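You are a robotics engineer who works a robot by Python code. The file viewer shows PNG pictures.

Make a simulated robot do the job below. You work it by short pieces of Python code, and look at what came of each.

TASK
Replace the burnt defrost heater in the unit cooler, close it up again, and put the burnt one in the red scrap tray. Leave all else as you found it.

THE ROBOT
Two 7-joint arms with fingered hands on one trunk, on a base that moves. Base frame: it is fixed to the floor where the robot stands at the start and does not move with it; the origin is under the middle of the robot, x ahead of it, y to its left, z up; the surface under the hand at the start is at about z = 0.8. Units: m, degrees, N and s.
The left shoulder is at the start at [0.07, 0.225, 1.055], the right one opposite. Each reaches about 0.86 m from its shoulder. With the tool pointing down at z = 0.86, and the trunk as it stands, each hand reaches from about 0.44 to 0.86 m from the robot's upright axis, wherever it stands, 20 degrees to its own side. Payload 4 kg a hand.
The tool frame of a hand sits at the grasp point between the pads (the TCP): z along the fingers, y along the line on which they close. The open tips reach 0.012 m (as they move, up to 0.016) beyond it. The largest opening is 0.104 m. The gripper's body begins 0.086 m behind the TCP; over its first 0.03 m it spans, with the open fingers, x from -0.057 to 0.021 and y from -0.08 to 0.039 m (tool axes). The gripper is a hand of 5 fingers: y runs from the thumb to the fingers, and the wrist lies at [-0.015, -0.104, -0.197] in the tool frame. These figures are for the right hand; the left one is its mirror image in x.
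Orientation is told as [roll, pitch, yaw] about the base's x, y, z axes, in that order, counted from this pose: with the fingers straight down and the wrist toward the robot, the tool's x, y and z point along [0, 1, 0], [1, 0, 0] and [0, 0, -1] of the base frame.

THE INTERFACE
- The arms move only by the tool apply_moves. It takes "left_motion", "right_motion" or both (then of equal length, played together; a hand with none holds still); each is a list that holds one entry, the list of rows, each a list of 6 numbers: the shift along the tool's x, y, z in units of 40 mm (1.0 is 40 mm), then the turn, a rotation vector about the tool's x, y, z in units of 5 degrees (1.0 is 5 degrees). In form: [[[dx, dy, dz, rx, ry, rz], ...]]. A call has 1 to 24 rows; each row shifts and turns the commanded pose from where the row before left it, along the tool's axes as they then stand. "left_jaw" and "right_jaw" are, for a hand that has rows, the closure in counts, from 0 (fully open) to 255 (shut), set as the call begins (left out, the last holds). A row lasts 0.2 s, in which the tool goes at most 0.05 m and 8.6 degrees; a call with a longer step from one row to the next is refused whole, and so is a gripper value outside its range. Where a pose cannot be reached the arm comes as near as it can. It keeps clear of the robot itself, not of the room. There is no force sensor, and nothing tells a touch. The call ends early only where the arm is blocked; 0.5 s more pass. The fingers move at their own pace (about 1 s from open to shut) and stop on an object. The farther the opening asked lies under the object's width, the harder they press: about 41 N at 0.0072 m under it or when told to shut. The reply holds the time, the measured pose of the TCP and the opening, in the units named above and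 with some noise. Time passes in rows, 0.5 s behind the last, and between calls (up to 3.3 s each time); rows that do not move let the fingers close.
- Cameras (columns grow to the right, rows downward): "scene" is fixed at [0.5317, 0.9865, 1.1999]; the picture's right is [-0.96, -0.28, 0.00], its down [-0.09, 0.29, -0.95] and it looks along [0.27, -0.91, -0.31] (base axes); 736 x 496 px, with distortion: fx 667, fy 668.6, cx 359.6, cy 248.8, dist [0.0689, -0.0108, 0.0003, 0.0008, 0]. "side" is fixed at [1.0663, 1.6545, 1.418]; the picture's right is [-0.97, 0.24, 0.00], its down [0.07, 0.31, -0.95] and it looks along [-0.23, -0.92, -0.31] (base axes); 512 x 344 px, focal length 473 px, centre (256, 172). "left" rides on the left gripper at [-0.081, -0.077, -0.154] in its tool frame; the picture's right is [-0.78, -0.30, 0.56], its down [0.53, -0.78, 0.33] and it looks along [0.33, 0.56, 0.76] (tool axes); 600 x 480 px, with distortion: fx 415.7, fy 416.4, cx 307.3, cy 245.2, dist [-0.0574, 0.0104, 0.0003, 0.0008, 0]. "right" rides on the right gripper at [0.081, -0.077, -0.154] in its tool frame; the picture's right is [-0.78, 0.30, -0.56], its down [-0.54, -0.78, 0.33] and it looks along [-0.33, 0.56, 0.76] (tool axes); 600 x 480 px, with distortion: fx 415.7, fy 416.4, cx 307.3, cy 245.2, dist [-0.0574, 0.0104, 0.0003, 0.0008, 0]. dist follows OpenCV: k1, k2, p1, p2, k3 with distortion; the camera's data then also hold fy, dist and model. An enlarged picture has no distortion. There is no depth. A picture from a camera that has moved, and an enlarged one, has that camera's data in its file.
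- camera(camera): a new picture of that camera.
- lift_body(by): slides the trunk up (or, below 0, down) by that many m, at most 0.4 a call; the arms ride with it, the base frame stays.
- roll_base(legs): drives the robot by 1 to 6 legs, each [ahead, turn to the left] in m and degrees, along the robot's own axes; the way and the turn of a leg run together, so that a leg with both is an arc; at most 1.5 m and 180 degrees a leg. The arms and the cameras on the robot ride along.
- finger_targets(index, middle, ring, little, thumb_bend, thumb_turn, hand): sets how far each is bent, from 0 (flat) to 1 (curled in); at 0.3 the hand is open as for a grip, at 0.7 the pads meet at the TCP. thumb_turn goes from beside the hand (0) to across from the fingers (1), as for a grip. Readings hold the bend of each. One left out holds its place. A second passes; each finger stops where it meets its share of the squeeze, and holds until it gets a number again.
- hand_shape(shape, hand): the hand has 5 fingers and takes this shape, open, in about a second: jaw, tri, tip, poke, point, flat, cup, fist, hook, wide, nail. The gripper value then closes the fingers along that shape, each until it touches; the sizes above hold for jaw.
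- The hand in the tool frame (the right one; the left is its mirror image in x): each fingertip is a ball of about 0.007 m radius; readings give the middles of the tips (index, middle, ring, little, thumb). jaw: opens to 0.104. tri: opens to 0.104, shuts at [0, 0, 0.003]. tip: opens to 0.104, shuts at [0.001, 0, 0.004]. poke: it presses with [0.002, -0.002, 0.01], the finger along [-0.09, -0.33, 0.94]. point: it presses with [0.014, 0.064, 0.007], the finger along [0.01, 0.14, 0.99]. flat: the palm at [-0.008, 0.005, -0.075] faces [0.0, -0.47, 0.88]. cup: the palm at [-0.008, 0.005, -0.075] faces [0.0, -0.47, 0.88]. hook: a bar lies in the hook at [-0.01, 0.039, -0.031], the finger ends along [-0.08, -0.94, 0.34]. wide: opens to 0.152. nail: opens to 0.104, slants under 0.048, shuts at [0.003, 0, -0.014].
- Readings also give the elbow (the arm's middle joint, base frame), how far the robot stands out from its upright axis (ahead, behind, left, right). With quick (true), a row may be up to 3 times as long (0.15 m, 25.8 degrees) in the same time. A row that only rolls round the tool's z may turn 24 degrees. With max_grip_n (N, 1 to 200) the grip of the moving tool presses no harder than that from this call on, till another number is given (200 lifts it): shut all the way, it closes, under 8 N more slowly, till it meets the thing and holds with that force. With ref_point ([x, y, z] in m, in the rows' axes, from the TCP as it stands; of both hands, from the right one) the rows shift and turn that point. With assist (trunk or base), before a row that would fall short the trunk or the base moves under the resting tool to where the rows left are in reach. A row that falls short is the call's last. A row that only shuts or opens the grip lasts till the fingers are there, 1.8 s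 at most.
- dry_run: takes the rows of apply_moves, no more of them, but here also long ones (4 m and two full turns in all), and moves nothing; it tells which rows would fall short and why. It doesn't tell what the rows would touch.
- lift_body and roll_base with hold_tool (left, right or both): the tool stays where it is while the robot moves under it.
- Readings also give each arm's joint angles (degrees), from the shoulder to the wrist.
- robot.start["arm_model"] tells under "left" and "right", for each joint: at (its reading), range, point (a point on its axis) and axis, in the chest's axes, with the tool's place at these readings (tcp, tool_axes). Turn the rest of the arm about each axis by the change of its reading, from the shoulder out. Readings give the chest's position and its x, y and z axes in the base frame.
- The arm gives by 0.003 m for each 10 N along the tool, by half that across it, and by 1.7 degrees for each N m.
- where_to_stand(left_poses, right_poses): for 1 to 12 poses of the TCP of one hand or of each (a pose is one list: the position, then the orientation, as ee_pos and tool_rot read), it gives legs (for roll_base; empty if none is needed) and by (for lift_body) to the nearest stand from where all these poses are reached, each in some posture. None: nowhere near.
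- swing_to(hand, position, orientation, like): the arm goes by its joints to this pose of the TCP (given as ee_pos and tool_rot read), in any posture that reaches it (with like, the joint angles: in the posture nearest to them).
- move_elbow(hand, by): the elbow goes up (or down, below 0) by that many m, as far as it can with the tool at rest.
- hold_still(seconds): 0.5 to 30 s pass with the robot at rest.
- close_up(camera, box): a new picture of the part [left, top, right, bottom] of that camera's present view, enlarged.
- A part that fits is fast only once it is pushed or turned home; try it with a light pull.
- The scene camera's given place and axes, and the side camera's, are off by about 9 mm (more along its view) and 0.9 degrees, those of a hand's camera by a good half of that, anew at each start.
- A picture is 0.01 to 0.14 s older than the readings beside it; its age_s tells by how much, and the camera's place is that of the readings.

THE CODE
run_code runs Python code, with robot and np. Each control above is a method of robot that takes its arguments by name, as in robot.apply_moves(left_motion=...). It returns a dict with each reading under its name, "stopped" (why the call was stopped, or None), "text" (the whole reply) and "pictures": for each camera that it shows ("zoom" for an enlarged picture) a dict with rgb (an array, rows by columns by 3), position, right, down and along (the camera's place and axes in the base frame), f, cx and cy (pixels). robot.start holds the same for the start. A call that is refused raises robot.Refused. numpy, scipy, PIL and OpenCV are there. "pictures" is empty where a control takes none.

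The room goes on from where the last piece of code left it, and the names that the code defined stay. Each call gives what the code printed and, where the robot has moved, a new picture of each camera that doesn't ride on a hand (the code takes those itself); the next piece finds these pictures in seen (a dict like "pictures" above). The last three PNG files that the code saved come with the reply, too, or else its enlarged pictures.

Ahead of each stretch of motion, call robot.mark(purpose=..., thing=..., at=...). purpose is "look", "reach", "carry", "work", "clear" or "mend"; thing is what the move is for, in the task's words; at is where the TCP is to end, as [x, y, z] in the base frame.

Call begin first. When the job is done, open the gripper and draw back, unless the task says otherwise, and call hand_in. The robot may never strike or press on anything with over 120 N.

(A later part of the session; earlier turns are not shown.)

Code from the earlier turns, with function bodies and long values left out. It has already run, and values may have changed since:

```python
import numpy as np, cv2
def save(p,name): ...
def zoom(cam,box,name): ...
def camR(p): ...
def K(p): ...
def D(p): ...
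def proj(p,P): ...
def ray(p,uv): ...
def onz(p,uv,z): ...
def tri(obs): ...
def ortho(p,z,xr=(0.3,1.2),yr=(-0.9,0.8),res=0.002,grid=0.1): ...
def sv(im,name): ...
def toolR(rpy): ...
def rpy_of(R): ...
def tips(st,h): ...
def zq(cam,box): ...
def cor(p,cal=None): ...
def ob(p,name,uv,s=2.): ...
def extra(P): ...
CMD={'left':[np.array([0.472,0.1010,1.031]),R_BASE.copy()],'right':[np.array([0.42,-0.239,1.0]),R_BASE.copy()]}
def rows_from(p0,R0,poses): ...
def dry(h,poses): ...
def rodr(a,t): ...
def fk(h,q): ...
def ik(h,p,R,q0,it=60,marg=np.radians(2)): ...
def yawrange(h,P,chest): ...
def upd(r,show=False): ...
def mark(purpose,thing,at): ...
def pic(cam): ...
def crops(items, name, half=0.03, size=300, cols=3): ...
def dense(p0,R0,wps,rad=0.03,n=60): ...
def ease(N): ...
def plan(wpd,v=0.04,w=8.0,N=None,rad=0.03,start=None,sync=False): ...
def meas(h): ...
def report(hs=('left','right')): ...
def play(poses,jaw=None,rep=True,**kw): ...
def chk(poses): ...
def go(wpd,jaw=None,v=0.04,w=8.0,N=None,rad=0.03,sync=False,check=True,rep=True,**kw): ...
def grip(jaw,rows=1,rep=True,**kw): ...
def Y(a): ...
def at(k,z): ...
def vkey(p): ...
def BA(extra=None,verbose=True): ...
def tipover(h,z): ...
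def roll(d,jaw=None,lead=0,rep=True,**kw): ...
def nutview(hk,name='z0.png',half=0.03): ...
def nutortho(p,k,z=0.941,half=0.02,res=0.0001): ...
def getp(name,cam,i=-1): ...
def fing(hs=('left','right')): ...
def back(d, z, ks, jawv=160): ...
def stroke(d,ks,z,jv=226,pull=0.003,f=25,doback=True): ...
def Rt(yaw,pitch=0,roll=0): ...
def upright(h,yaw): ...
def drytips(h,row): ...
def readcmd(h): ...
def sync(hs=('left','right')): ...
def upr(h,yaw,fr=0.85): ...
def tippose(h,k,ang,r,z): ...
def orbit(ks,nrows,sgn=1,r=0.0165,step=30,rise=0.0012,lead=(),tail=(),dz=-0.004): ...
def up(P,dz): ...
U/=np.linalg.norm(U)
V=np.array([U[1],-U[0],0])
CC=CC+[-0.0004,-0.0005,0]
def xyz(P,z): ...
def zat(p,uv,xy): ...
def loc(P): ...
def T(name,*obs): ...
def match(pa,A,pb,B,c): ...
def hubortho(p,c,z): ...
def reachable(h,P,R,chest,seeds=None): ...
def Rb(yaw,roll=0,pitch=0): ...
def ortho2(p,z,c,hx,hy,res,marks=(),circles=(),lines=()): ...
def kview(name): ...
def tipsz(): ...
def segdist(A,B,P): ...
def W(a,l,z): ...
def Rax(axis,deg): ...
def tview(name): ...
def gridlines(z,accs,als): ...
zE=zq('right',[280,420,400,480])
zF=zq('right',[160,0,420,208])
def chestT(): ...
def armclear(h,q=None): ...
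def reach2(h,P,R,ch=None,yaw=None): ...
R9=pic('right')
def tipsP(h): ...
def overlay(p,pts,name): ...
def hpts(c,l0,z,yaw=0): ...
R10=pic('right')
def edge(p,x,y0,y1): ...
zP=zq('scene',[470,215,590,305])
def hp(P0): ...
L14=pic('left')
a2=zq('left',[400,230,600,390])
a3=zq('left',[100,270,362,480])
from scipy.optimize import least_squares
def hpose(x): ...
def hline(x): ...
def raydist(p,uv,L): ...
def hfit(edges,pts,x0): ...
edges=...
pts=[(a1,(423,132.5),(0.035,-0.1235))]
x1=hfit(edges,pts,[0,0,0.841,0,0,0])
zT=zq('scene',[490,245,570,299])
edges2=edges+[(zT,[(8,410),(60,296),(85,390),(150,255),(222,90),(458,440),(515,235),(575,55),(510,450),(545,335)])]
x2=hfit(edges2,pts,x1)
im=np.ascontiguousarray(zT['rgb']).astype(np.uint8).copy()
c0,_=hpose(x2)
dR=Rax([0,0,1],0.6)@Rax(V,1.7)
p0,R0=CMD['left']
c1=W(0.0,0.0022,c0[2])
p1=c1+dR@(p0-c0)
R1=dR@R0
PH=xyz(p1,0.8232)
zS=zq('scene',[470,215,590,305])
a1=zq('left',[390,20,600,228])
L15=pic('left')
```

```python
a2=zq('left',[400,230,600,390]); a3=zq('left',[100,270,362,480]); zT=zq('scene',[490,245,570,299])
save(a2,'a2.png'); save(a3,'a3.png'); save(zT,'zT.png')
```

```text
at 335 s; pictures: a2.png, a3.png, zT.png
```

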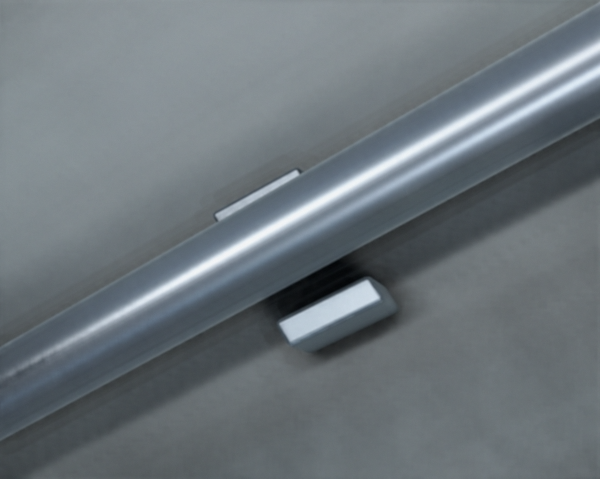

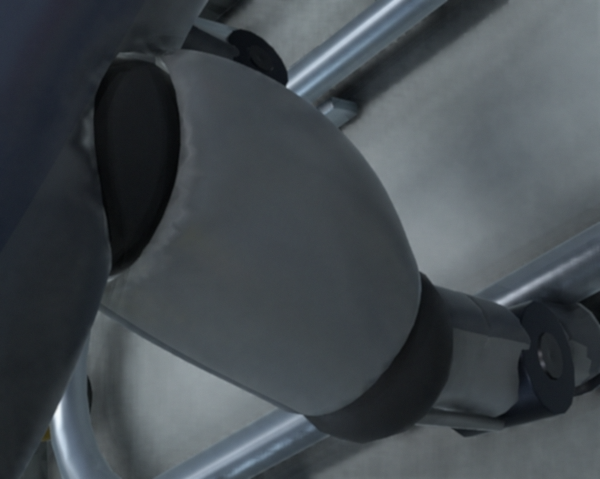

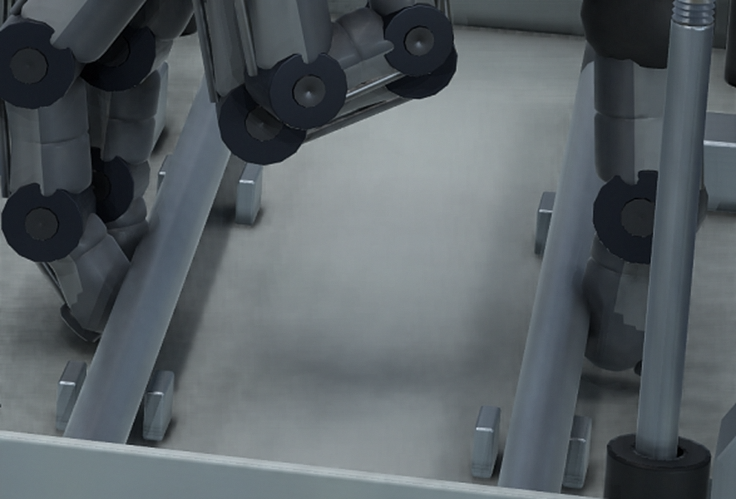

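```python
edges=[(a1,[(0,402),(388,97),(514,0),(0,461),(421,141),(600,10)]),(a2,[(0,347),(600,3),(0,441),(600,119),(302,174)]),(a3,[(380,0),(450,0),(478,293),(600,222),(600,290),(277,409),(327,437),(98,445),(54,425)]),
 (zT,[(66,436),(110,318),(200,95),(126,443),(175,310),(228,160),(498,485),(540,280),(578,95),(560,488),(580,380)])]
x3=hfit(edges,[(a1,(404.5,119),(0.035,-0.1235))],x2)
for nm,p,uv in [('FR in',a1,(139,389)),('NR out',a2,(330,311))]: print(nm,loc(onz(cor(p),uv,0.82)[0]))
L=hline(x3); print('tips',loc(L[0]),loc(L[-1]),'apex',loc(L[330]))
for l in (-0.06,0.06):
    c,R=hpose(x3); print(l,[loc(c+R@(a*V+l*U)) for a in (-0.035,0.035)])
```

```text
across,along,z [-0.0032  0.0044  0.8348] yaw,pitch,roll [ 0.32 -1.02  7.04] res [-0.4 -0.3 -0.5 -0.4 -0.9 -0.4 -1.  -0.3  0.1 -0.6 -0.6 -0.9  0.3 -1.7 -1.2  0.3 -2.3  1.1  9.4  1.  -1.   0.   1.1  0.4 -0.4 -1.7 -1.9 -0.4  1.2  1.1  0.5
 -0.3 -0.4 -0.1]
FR in [ 0.0284 -0.0598  0.82  ]
NR out [-0.0421 -0.0594  0.82  ]
tips [ 0.0324 -0.1485  0.8333] [-0.0371 -0.1487  0.8418] apex [-0.0051  0.1703  0.832 ]
-0.06 [array([-0.0376, -0.0557,  0.8402]), array([ 0.0318, -0.0555,  0.8316])]
0.06 [array([-0.0383,  0.0643,  0.838 ]), array([0.0312, 0.0645, 0.8295])]
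at 335 s; pictures: none, as the robot has not moved
```

```python
x3=hfit(edges,[(a1,(404.5,119),(0.035,-0.1235))],[0,0.002,0.8235,0,-1,-1])
L=hline(x3); print('tips',loc(L[0]),loc(L[-1]),'apex',loc(L[330]))
for l in (-0.06,0.06):
    c,R=hpose(x3); print(l,[loc(c+R@(a*V+l*U)) for a in (-0.035,0.035)])
```

```text
across,along,z [-0.0008  0.0025  0.8258] yaw,pitch,roll [ 0.95 -1.47  1.45] res [ 0.5 -0.5 -1.1 -1.  -0.3  0.5  0.3  0.1 -0.4 -0.3  0.2  0.8 -0.9  0.2  0.3 -0.5  0.2 -0.5  0.2 -0.8 -0.5 -0.2 -0.7  0.1  0.2 -0.1 -0.9 -0.6 -0.2  0.6  0.5
  0.  -0.5  0.2]
tips [ 0.0367 -0.1498  0.8288] [-0.0332 -0.151   0.8306] apex [-0.0045  0.1684  0.8215]
-0.06 [array([-0.0348, -0.058 ,  0.8282]), array([ 0.0352, -0.0569,  0.8264])]
0.06 [array([-0.0368,  0.0619,  0.8251]), array([0.0332, 0.0631, 0.8234])]
at 335 s; pictures: none, as the robot has not moved
```

```python
p0,R0=CMD['left']; R1=Rax([0,0,1],-0.7)@R0; p1=p0+0.0007*V+np.array([0,0,0.0005])
mark('clear','new heater',p1)
play({'left':[(p1,R1)]},rep=False)
grip({'left':64},rows=1,rep=False); grip({'left':35},rows=1); tipsz()
zS=zq('scene',[470,215,590,305]); save(zS,'z1.png'); L16=pic('left'); save(L16,'L16.png')
```

```text
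left cmd [ 0.5722 -0.1023  0.8237] [ 4.2 -0.  -3.7] | err mm [ 0.2 -0.1 -0.3] deg [ 0.2 -0.1  0.2] gap 0.0895 q [100.2, 0.9, -103.9, 112.4, 61.2, -91.3, 112.7]
left [[0.0511, 0.0043, 0.8189], [-0.0541, 0.012, 0.8202]] [[-7.6, 52.1, 4.0], [8.6, 52.8, 4.1], [0.3, -53.1, 3.1]]
right [[0.2067, -0.0819, 0.9411], [0.2156, -0.1896, 0.9447]] [[8.9, 52.8, 4.1], [-8.1, 53.1, 4.0], [-0.5, -54.9, 2.3]]
at 337 s; pictures: scene, side, z1.png, L16.png
```

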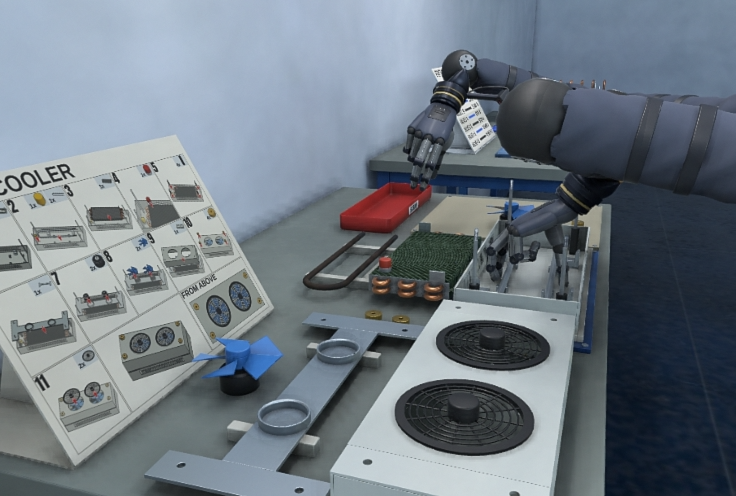

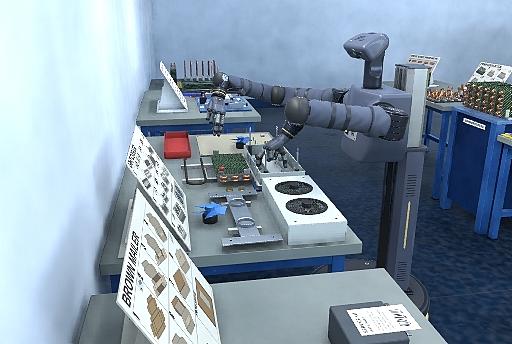

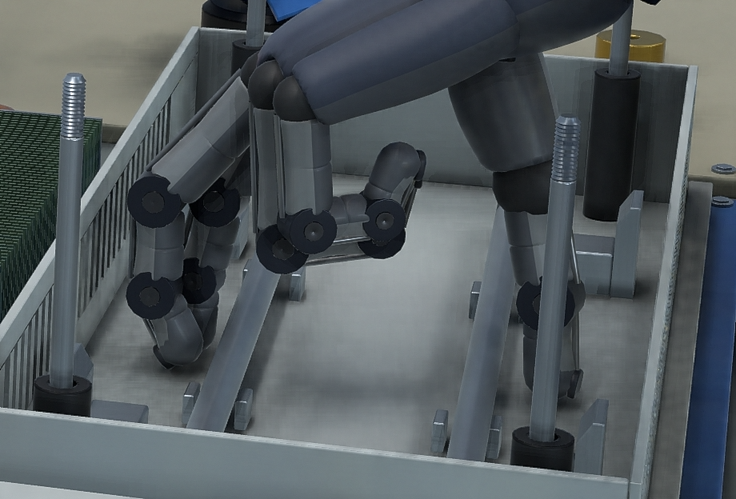

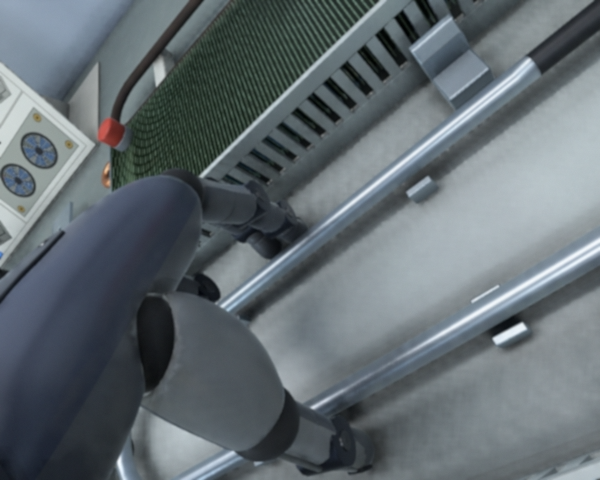

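```python
a1=zq('left',[390,0,600,168]); a2=zq('left',[400,230,600,390]); a3=zq('left',[100,270,362,480]); zT=zq('scene',[490,245,570,299])
sv(np.hstack([a1['rgb'],a2['rgb']]).astype(np.uint8),'a1.png'); save(a3,'a3.png'); save(zT,'zT.png')
```

```text
at 337 s; pictures: a1.png, a3.png, zT.png
```

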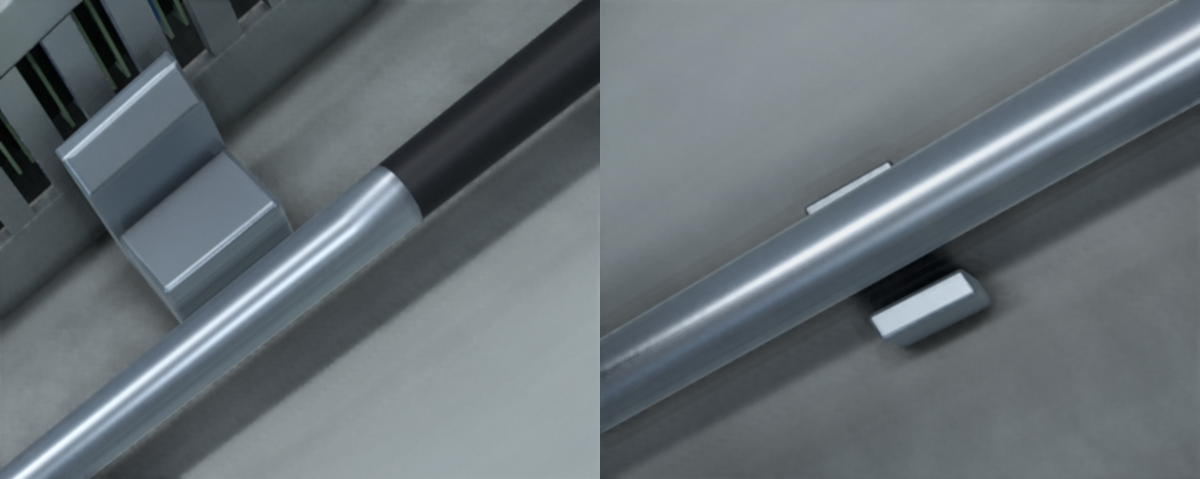

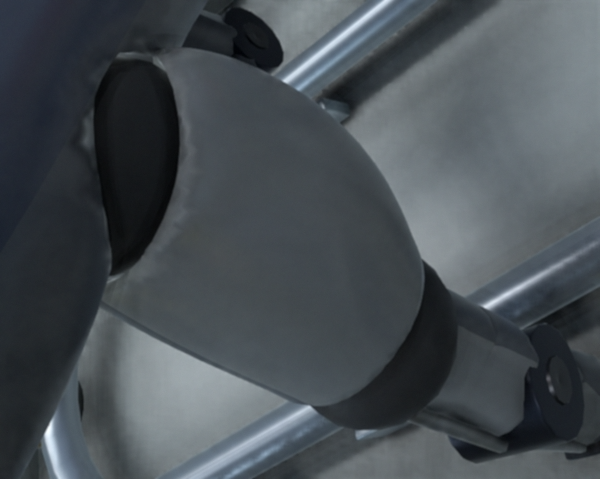

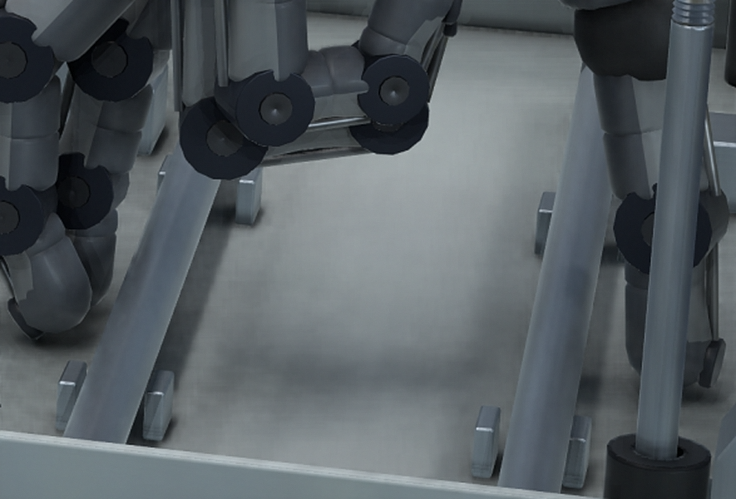

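```python
edges=[(a1,[(0,468),(382,165),(584,0),(92,478),(424,218),(600,84)]),(a2,[(0,334),(292,166),(574,0),(0,433),(600,103),(345,247)]),(a3,[(272,73),(366,0),(436,0),(312,96),(467,297),(600,216),(600,286),(288,404),(338,429),(163,478),(91,450),(43,440)]),
 (zT,[(66,436),(110,318),(160,195),(126,443),(175,310),(220,183),(498,485),(540,280),(578,95),(560,488),(580,380),(600,270)])]
x4=hfit(edges,[(a1,(403,191.5),(0.035,-0.1235))],x3)
def hrep(x):
    L=hline(x); print('tips',loc(L[0]),loc(L[-1]),'apex',loc(L[330])); c,R=hpose(x)
    for l in (-0.06,0.06): print(l,[loc(c+R@(a*V+l*U)) for a in (-0.035,0.035)])
hrep(x4)
print('NR out',loc(onz(cor(a2),(322,304),0.82)[0]))
sd=zq('side',[235,135,320,192]); save(sd,'sd.png'); sc=zq('scene',[480,215,600,296]); save(sc,'sc.png'); save(pic('right'),'R16.png')
```

```text
across,along,z [-0.0005  0.0032  0.8256] yaw,pitch,roll [ 1.05 -1.16  0.68] res [ 0.2 -0.8 -0.8  0.   0.   0.4  1.   0.5  0.4 -0.7 -0.6 -0.3  1.8  1.  -1.1 -1.4  0.1  0.5 -0.6 -0.1 -0.9 -0.1  1.1 -0.8 -0.9 -0.6 -0.9  0.5  0.6  0.3 -1.1
 -0.8 -0.6  0.7  0.7  0.5  0.2 -1.   0.4]
tips [ 0.0373 -0.1491  0.8283] [-0.0327 -0.1503  0.8292] apex [-0.0045  0.1692  0.8223]
-0.06 [array([-0.0344, -0.0574,  0.8273]), array([ 0.0356, -0.0561,  0.8264])]
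0.06 [array([-0.0366,  0.0626,  0.8248]), array([0.0334, 0.0639, 0.824 ])]
NR out [-0.0417 -0.0583  0.82  ]
at 337 s; pictures: sd.png, sc.png, R16.png
```

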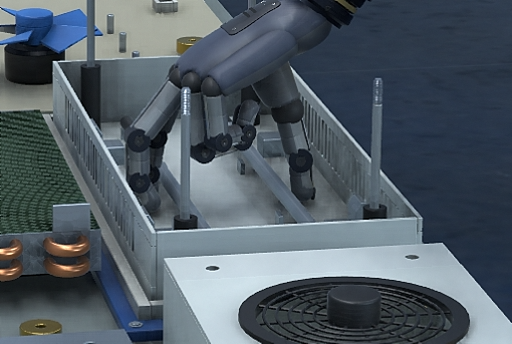

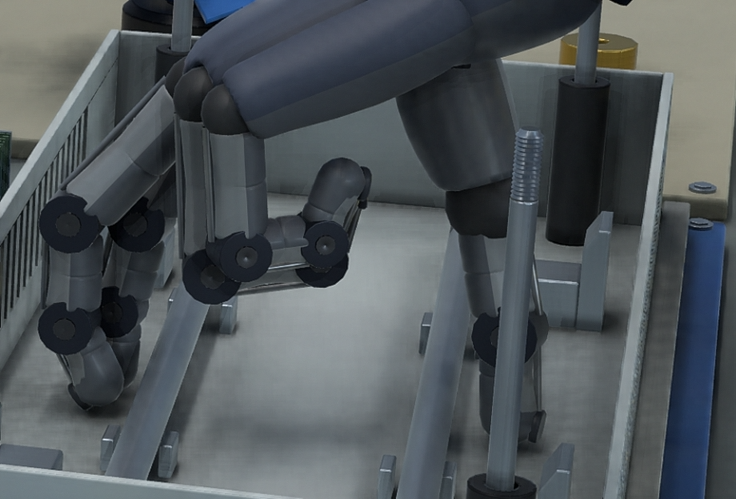

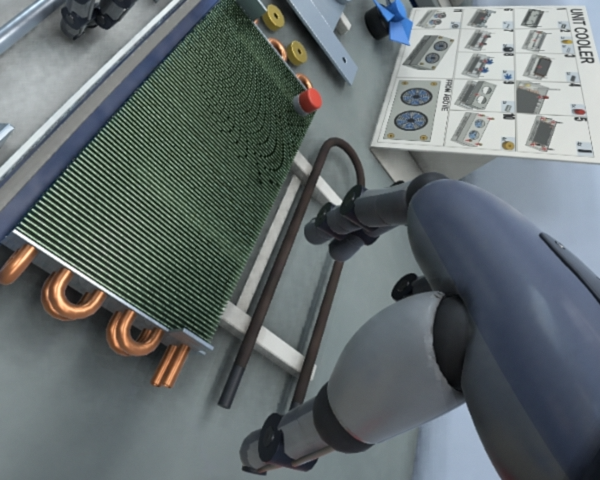

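```python
print([np.round(p['position'],4) for p in (a1,a2,a3,L16)])
from scipy.ndimage import map_coordinates, gaussian_filter
def rect(p,z,a0,a1_,l0,l1,res=0.0001):
    # top-down view in the cooler's own axes: rows = across (far at top), cols = along (left at left)
    A,Lg=np.meshgrid(np.arange(a1_,a0,-res),np.arange(l1,l0,-res),indexing='ij')
    P=CC[None,None,:2] if len(CC)==2 else CC[None,None,:2]
    X=np.dstack([CC[0]+A*V[0]+Lg*U[0],CC[1]+A*V[1]+Lg*U[1],np.full(A.shape,z)])
    uv=proj(cor(p),X.reshape(-1,3)).reshape(A.shape+(2,)).astype(np.float32)
    return cv2.remap(np.asarray(p['rgb']).astype(np.uint8),uv[...,0],uv[...,1],cv2.INTER_CUBIC)
def clipview(cam,a,l,z=0.82,h=0.016):
    p=cor(pic(cam)); uv=proj(p,W(a,l,z))[0]; d=np.linalg.norm(W(a,l,z)-p['position']); w=max(p['f']*h*1.5/d,42)
    Hh,Ww=p['rgb'].shape[:2]; q=zq(cam,[int(max(0,uv[0]-w)),int(max(0,uv[1]-w)),int(min(Ww,uv[0]+w)),int(min(Hh,uv[1]+w))])
    im=rect(q,z,a-h,a+h,l-h,l+h); im=cv2.resize(im,(320,320))
    for t in range(-15,16):
        y=int(160-t*0.001/h*160); cv2.line(im,(0,y),(12 if t%5==0 else 5,y),(255,0,0),1); cv2.line(im,(320,y),(308 if t%5==0 else 315,y),(255,0,0),1)
    cv2.line(im,(160,0),(160,8),(255,0,0),1)
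    c=p['position']; print(cam,a,l,'slope',round((a-loc(c)[0])/(c[2]-z),3))
    return im
v=[clipview(c,a,l) for c in ('left','scene') for a in (0.035,-0.035) for l in (0.06,-0.06)]
sv(np.vstack([np.hstack(v[0:2]),np.hstack(v[2:4])]),'c1.png'); sv(np.vstack([np.hstack(v[4:6]),np.hstack(v[6:8])]),'c2.png')
```

```text
[array([ 0.4897, -0.1886,  0.971 ]), array([ 0.4897, -0.1886,  0.971 ]), array([ 0.4897, -0.1886,  0.971 ]), array([ 0.4897, -0.1886,  0.971 ])]
left 0.035 0.06 slope 0.729
left 0.035 -0.06 slope 0.729
left -0.035 0.06 slope 0.264
left -0.035 -0.06 slope 0.264
scene 0.035 0.06 slope 0.353
scene 0.035 -0.06 slope 0.353
scene -0.035 0.06 slope 0.167
scene -0.035 -0.06 slope 0.167
at 337 s; pictures: c1.png, c2.png
```

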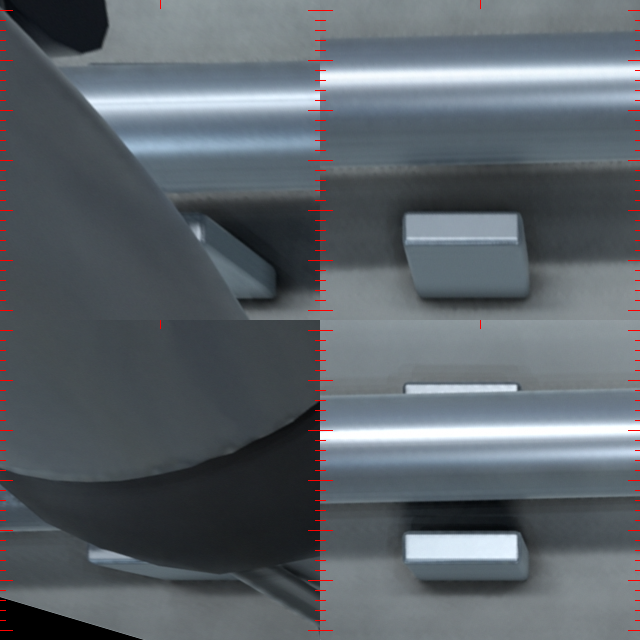

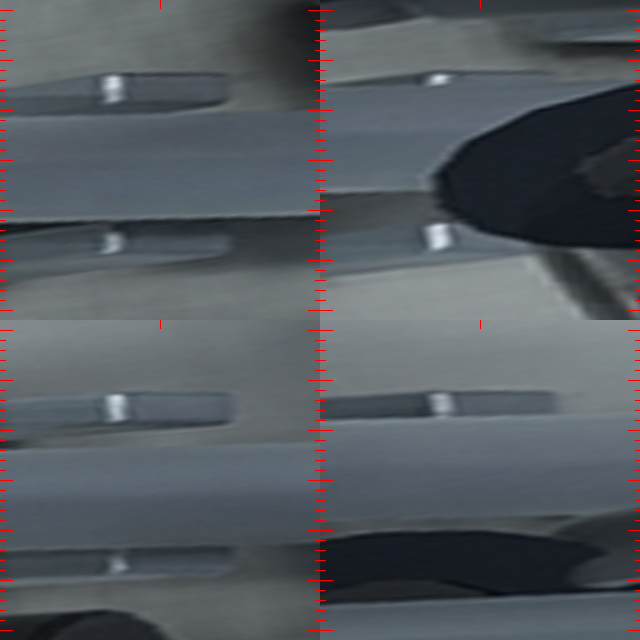

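```python
def ruler(im,a0,a1_,l0,l1,res):
    im=np.ascontiguousarray(im)
    for l in np.arange(np.ceil(l0*200)/200,l1,0.005):
        x=int((l1-l)/res); cv2.line(im,(x,0),(x,8),(255,0,0),1)
        if abs(l*100-round(l*100))<1e-6: cv2.putText(im,'%d'%round(l*1000),(x-12,20),0,0.35,(255,0,0),1)
    for a in np.arange(np.ceil(a0*200)/200,a1_,0.005):
        y=int((a1_-a)/res); cv2.line(im,(0,y),(8,y),(255,0,0),1)
        if abs(a*100-round(a*100))<1e-6: cv2.putText(im,'%d'%round(a*1000),(10,y+4),0,0.35,(255,0,0),1)
    return im
def rv(p,z,a0,a1_,l0,l1,res=0.0002,x=None):
    im=ruler(rect(p,z,a0,a1_,l0,l1,res),a0,a1_,l0,l1,res)
    if x is not None:
        for P in hline(x)[::4]:
            q=loc(P); cv2.circle(im,(int(round((l1-q[1])/res)),int(round((a1_-q[0])/res))),1,(0,255,0),-1)
    return im
x0=[0,0,0.817,0,0,0]
sv(np.hstack([rv(R9,0.817,-0.055,0.055,0.05,0.19,x=x0),rv(R10,0.817,-0.055,0.055,0.05,0.19,x=x0)]),'c1.png')
sv(np.hstack([rv(L16,0.826,-0.055,0.055,0.05,0.19,x=x0),rv(L14,0.840,-0.055,0.055,0.05,0.19,x=x0)]),'c2.png')
sv(np.hstack([rv(a1,0.826,0.01,0.06,-0.16,-0.1,0.0001,x=x0),rv(zE,0.817,-0.06,-0.01,-0.165,-0.105,0.0001,x=x0)]),'c3.png')
```

```text
at 337 s; pictures: c1.png, c2.png, c3.png
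```

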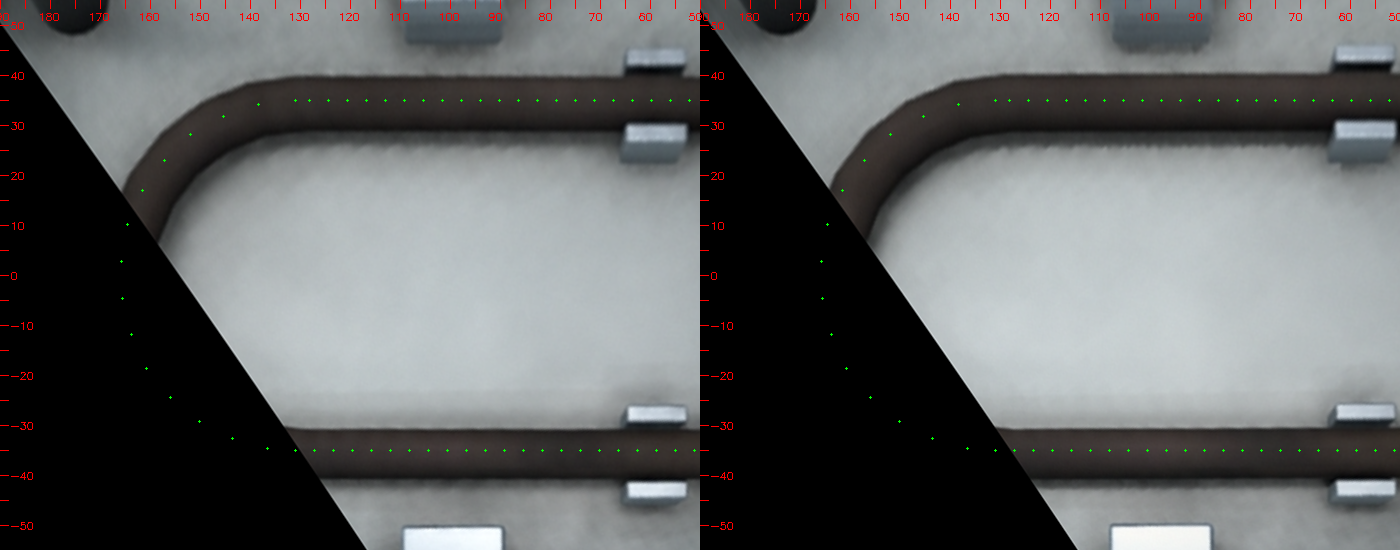

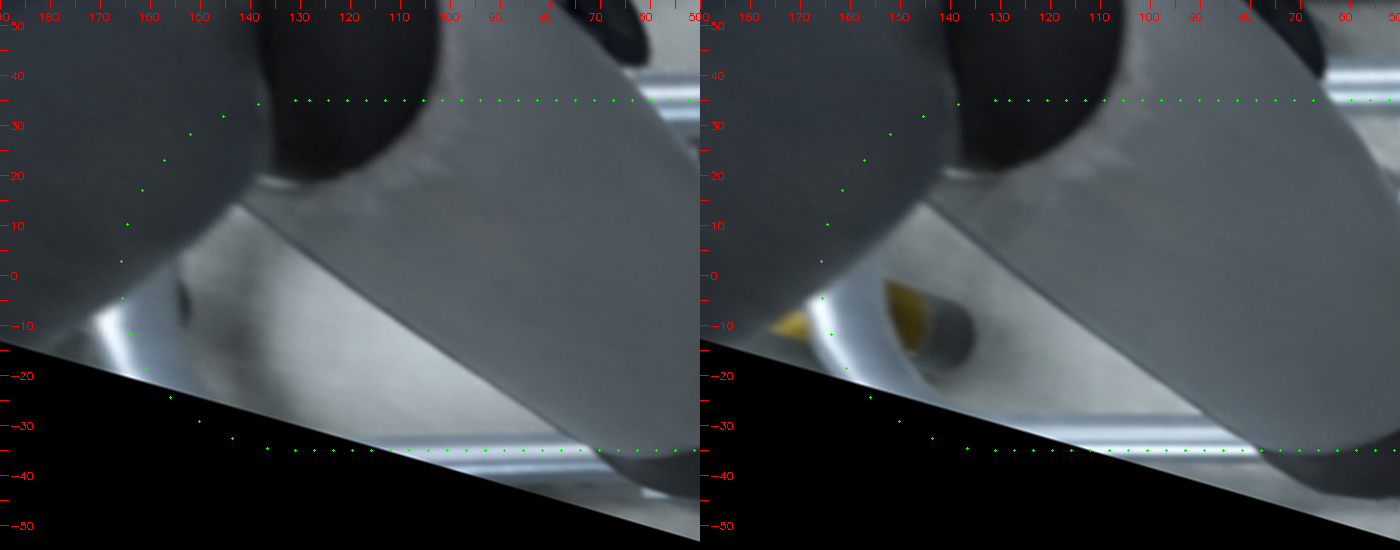

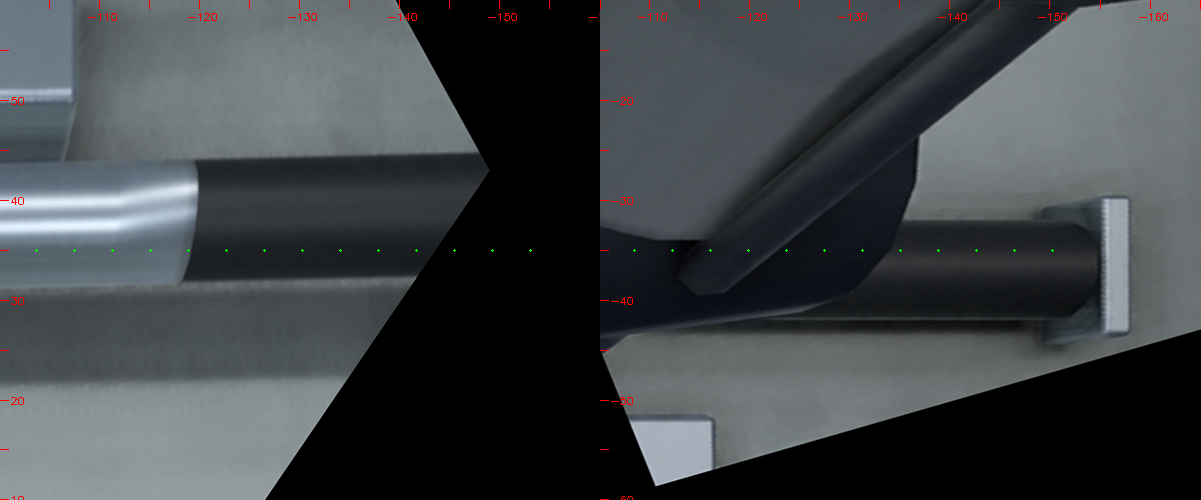

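```python
RG=Y(-2.4); PG=W(-0.001,0.0125,0.8315)
mark('mend','new heater',PG)
go({'left':[(PG,RG)]},v=0.008,w=3,rep=False)
grip({'left':80},rows=2,max_grip_n=12); tipsz()
def clips(name):
    v=[clipview(c,a,l) for c in ('left','scene') for a in (0.035,-0.035) for l in (0.06,-0.06)]
    sv(np.hstack([np.vstack([np.hstack(v[0:2]),np.hstack(v[2:4])]),np.vstack([np.hstack(v[4:6]),np.hstack(v[6:8])])]),name)
clips('c1.png'); a1=zq('left',[390,0,600,168]); sv(rv(a1,0.826,0.01,0.06,-0.16,-0.04,0.0001),'c3.png')
```

```text
left cmd [ 0.5725 -0.1014  0.8315] [ 0.   0.  -2.4] | err mm [ 0.8  0.7 -0.2] deg [ 0.1 -0.1 -0.1] gap 0.0754 q [99.9, 3.9, -102.6, 115.0, 59.7, -90.0, 115.1]
left [[0.0422, 0.0055, 0.8278], [-0.0467, 0.0121, 0.8281]] [[-8.6, 42.3, 3.6], [8.6, 43.3, 3.1], [-0.3, -46.5, 3.1]]
right [[0.2068, -0.0819, 0.941], [0.2157, -0.1896, 0.9446]] [[8.9, 52.8, 4.1], [-8.1, 53.1, 4.0], [-0.5, -54.9, 2.3]]
left 0.035 0.06 slope 0.654
left 0.035 -0.06 slope 0.654
left -0.035 0.06 slope 0.229
left -0.035 -0.06 slope 0.229
scene 0.035 0.06 slope 0.353
scene 0.035 -0.06 slope 0.353
scene -0.035 0.06 slope 0.167
scene -0.035 -0.06 slope 0.167
at 339 s; pictures: scene, side, c1.png, c3.png
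```

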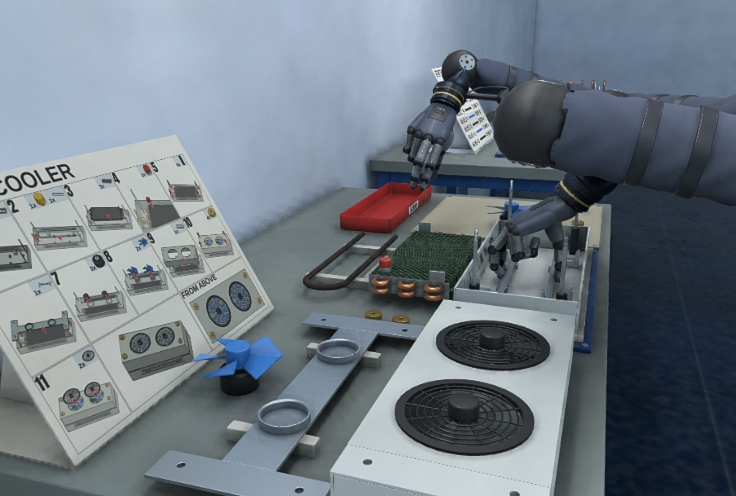

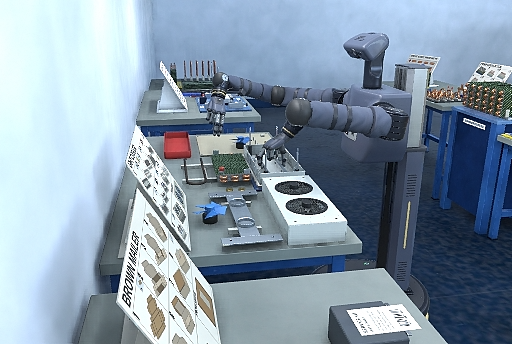

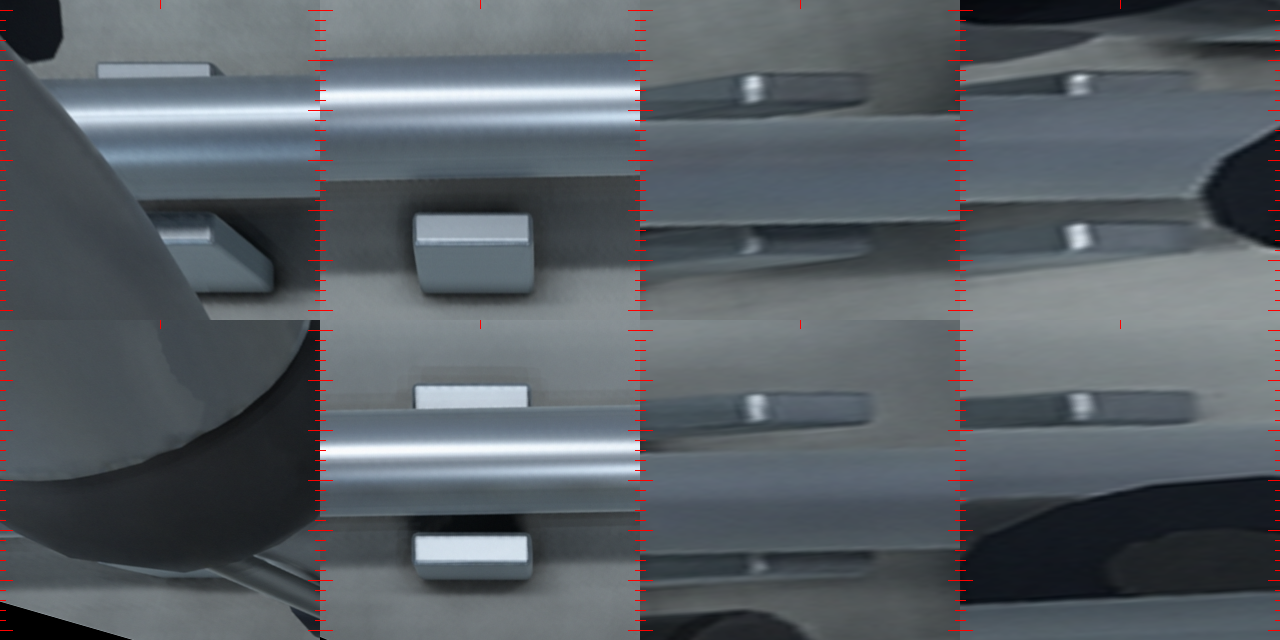

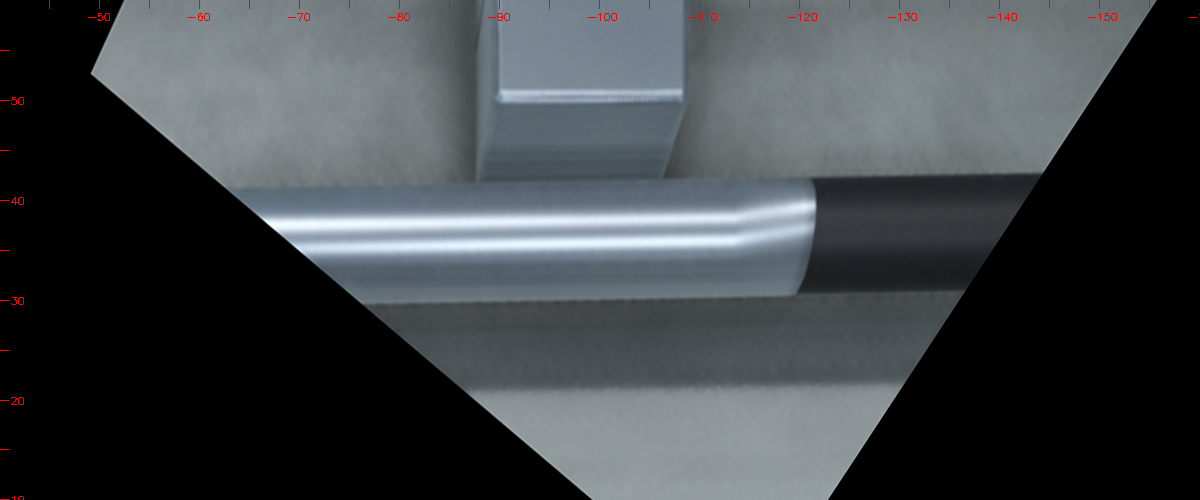

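```python
RG=Y(-3.4); PG2=PG+0.0017*V+0.0025*U
mark('mend','new heater',xyz(PG2,0.8235))
play({'left':[(PG+0.0006*V+0.001*U+[0,0,0.001],Y(-2.8)),(PG2+[0,0,0.001],RG),(PG2,RG),(PG2-[0,0,0.0015],RG),(PG2-[0,0,0.003],RG)]},max_grip_n=12); tipsz()
clips('c1.png'); a1=zq('left',[390,0,600,168]); sv(rv(a1,0.823,0.01,0.06,-0.16,-0.04,0.0001),'c3.png')
```

```text
left cmd [ 0.5743 -0.099   0.8285] [ 0.   0.  -3.4] | err mm [0.5 1.3 0.2] deg [ 0.2  0.1 -0.1] gap 0.0752 q [99.6, 4.7, -103.0, 115.4, 59.0, -89.1, 114.1]
left [[0.0435, 0.0089, 0.826], [-0.0454, 0.016, 0.8257]] [[-7.5, 42.4, 2.6], [8.6, 43.3, 3.1], [-0.3, -46.5, 3.1]]
right [[0.2068, -0.0819, 0.941], [0.2157, -0.1896, 0.9446]] [[8.9, 52.8, 4.1], [-8.1, 53.1, 4.0], [-0.5, -54.9, 2.3]]
left 0.035 0.06 slope 0.659
left 0.035 -0.06 slope 0.659
left -0.035 0.06 slope 0.227
left -0.035 -0.06 slope 0.227
scene 0.035 0.06 slope 0.353
scene 0.035 -0.06 slope 0.353
scene -0.035 0.06 slope 0.167
scene -0.035 -0.06 slope 0.167
at 341 s; pictures: scene, side, c1.png, c3.png
```

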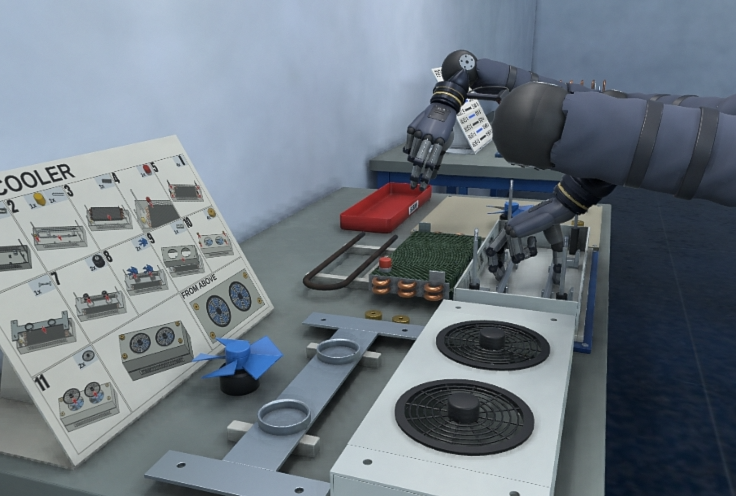

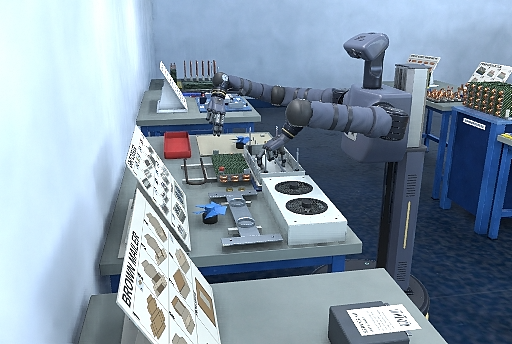

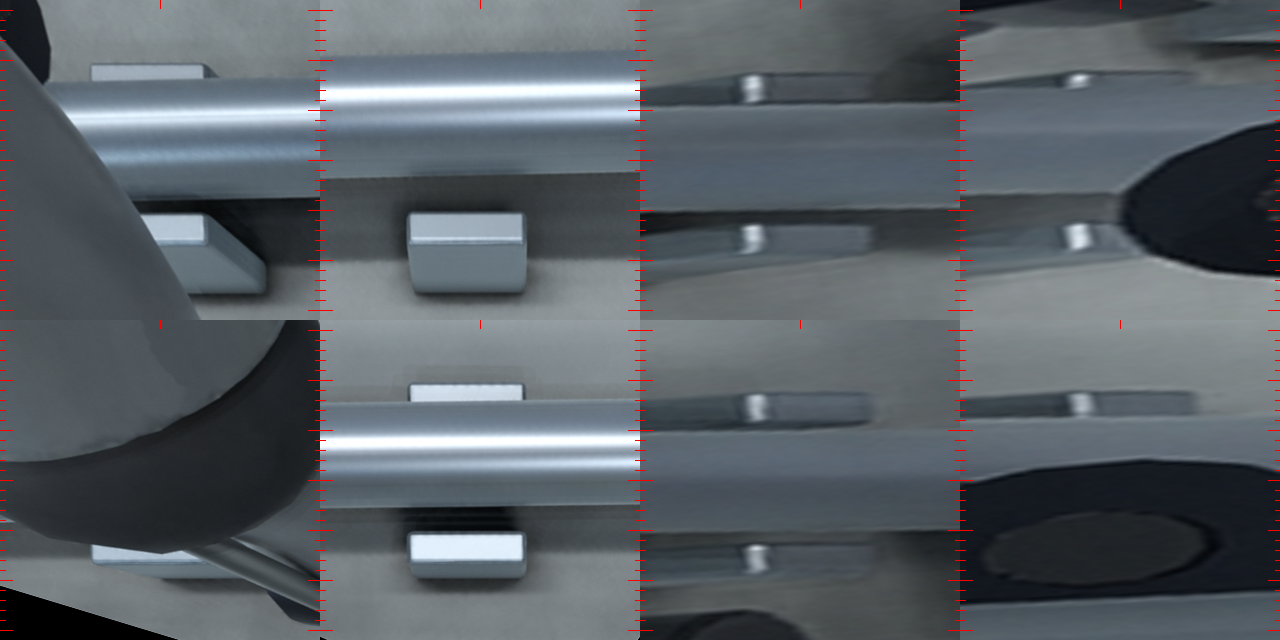

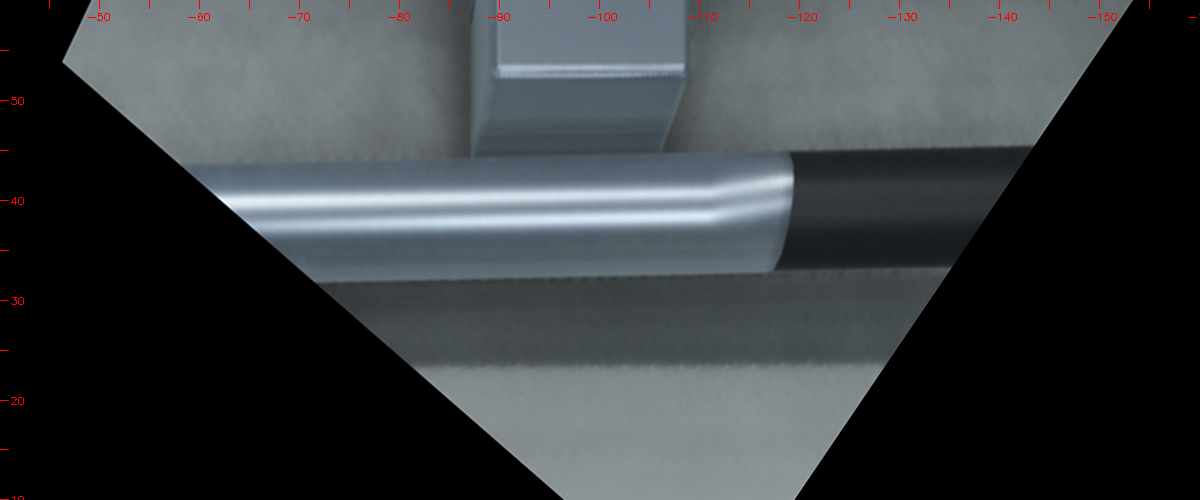

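```python
a3=zq('left',[100,380,225,480]); save(a3,'a3.png')
sv(rv(a3,0.818,-0.055,0.02,0.09,0.2,0.00015,x=x0),'c2.png')
sd=zq('side',[245,140,305,180]); sc=zq('scene',[490,228,575,285])
sv(np.vstack([cv2.resize(sd['rgb'].astype(np.uint8),(736,494)),sc['rgb'].astype(np.uint8)]),'c3.png')
for p in (sd,sc): print(proj(cor(p),[W(a,-0.153,0.82) for a in (0.035,-0.035)]))
# tip length on the stand
print([loc(onz(cor(zF),uv,0.821)[0]) for uv in ((529,348),(519,365),(565,378),(556,391))])
```

```text
[[ 98.1121 140.7802]
 [231.5157 134.2398]]
[[254.3294 179.9111]
 [590.8052 210.766 ]]
[array([ 0.362 , -0.1234,  0.821 ]), array([ 0.3434, -0.1197,  0.821 ]), array([ 0.3625, -0.1539,  0.821 ]), array([ 0.3471, -0.1496,  0.821 ])]
at 341 s; pictures: a3.png, c2.png, c3.png
```

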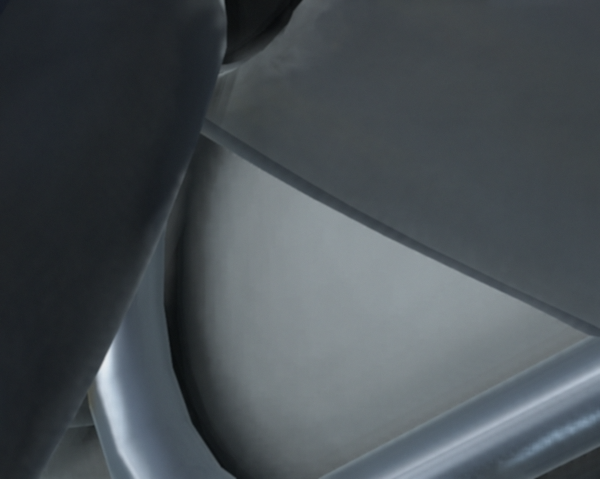

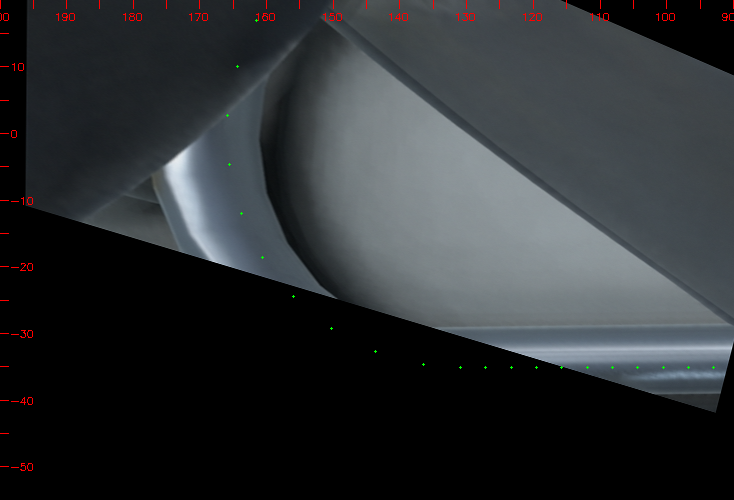

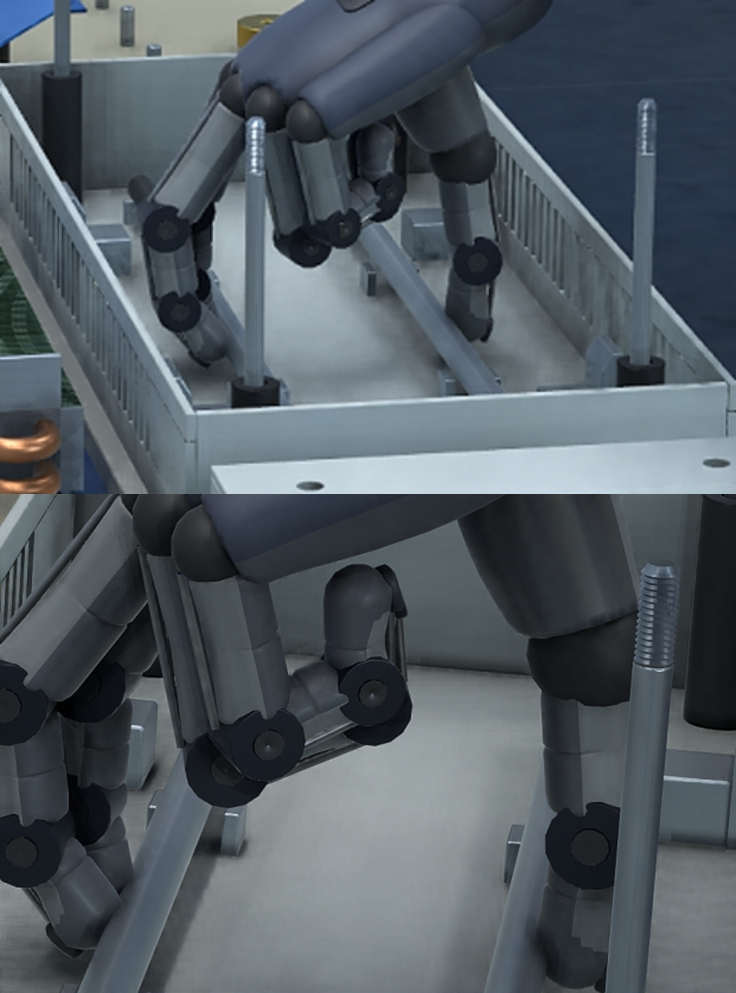

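```python
p0=CMD['left'][0].copy(); P3=p0-0.0005*V-0.0007*U
mark('mend','new heater',xyz(P3,0.8245))
play({'left':[(p0-0.0003*V,Rax(V,0.7)@Y(-3.7)),(P3-[0,0,0.001],Rax(V,1.5)@Y(-3.9)),(P3-[0,0,0.0025],Rax(V,2)@Y(-3.9)),(P3-[0,0,0.004],Rax(V,2)@Y(-3.9))]},max_grip_n=12); tipsz()
clips('c1.png'); sd=zq('side',[245,140,305,180]); save(sd,'c3.png')
```

```text
left cmd [ 0.5738 -0.0997  0.8245] [ 2.   0.  -3.9] | err mm [ 0.5  0.5 -0.2] deg [0.1 0.2 0.1] gap 0.0752 q [99.6, 3.3, -103.5, 114.1, 59.7, -89.9, 113.0]
left [[0.043, 0.0073, 0.8213], [-0.0458, 0.0148, 0.8214]] [[-7.5, 42.4, 2.6], [8.6, 43.3, 3.1], [-0.3, -46.5, 3.1]]
right [[0.2068, -0.0819, 0.941], [0.2157, -0.1896, 0.9446]] [[8.9, 52.8, 4.1], [-8.1, 53.1, 4.0], [-0.5, -54.9, 2.3]]
left 0.035 0.06 slope 0.691
left 0.035 -0.06 slope 0.691
left -0.035 0.06 slope 0.245
left -0.035 -0.06 slope 0.245
scene 0.035 0.06 slope 0.353
scene 0.035 -0.06 slope 0.353
scene -0.035 0.06 slope 0.167
scene -0.035 -0.06 slope 0.167
at 342 s; pictures: scene, side, c1.png, c3.png
```

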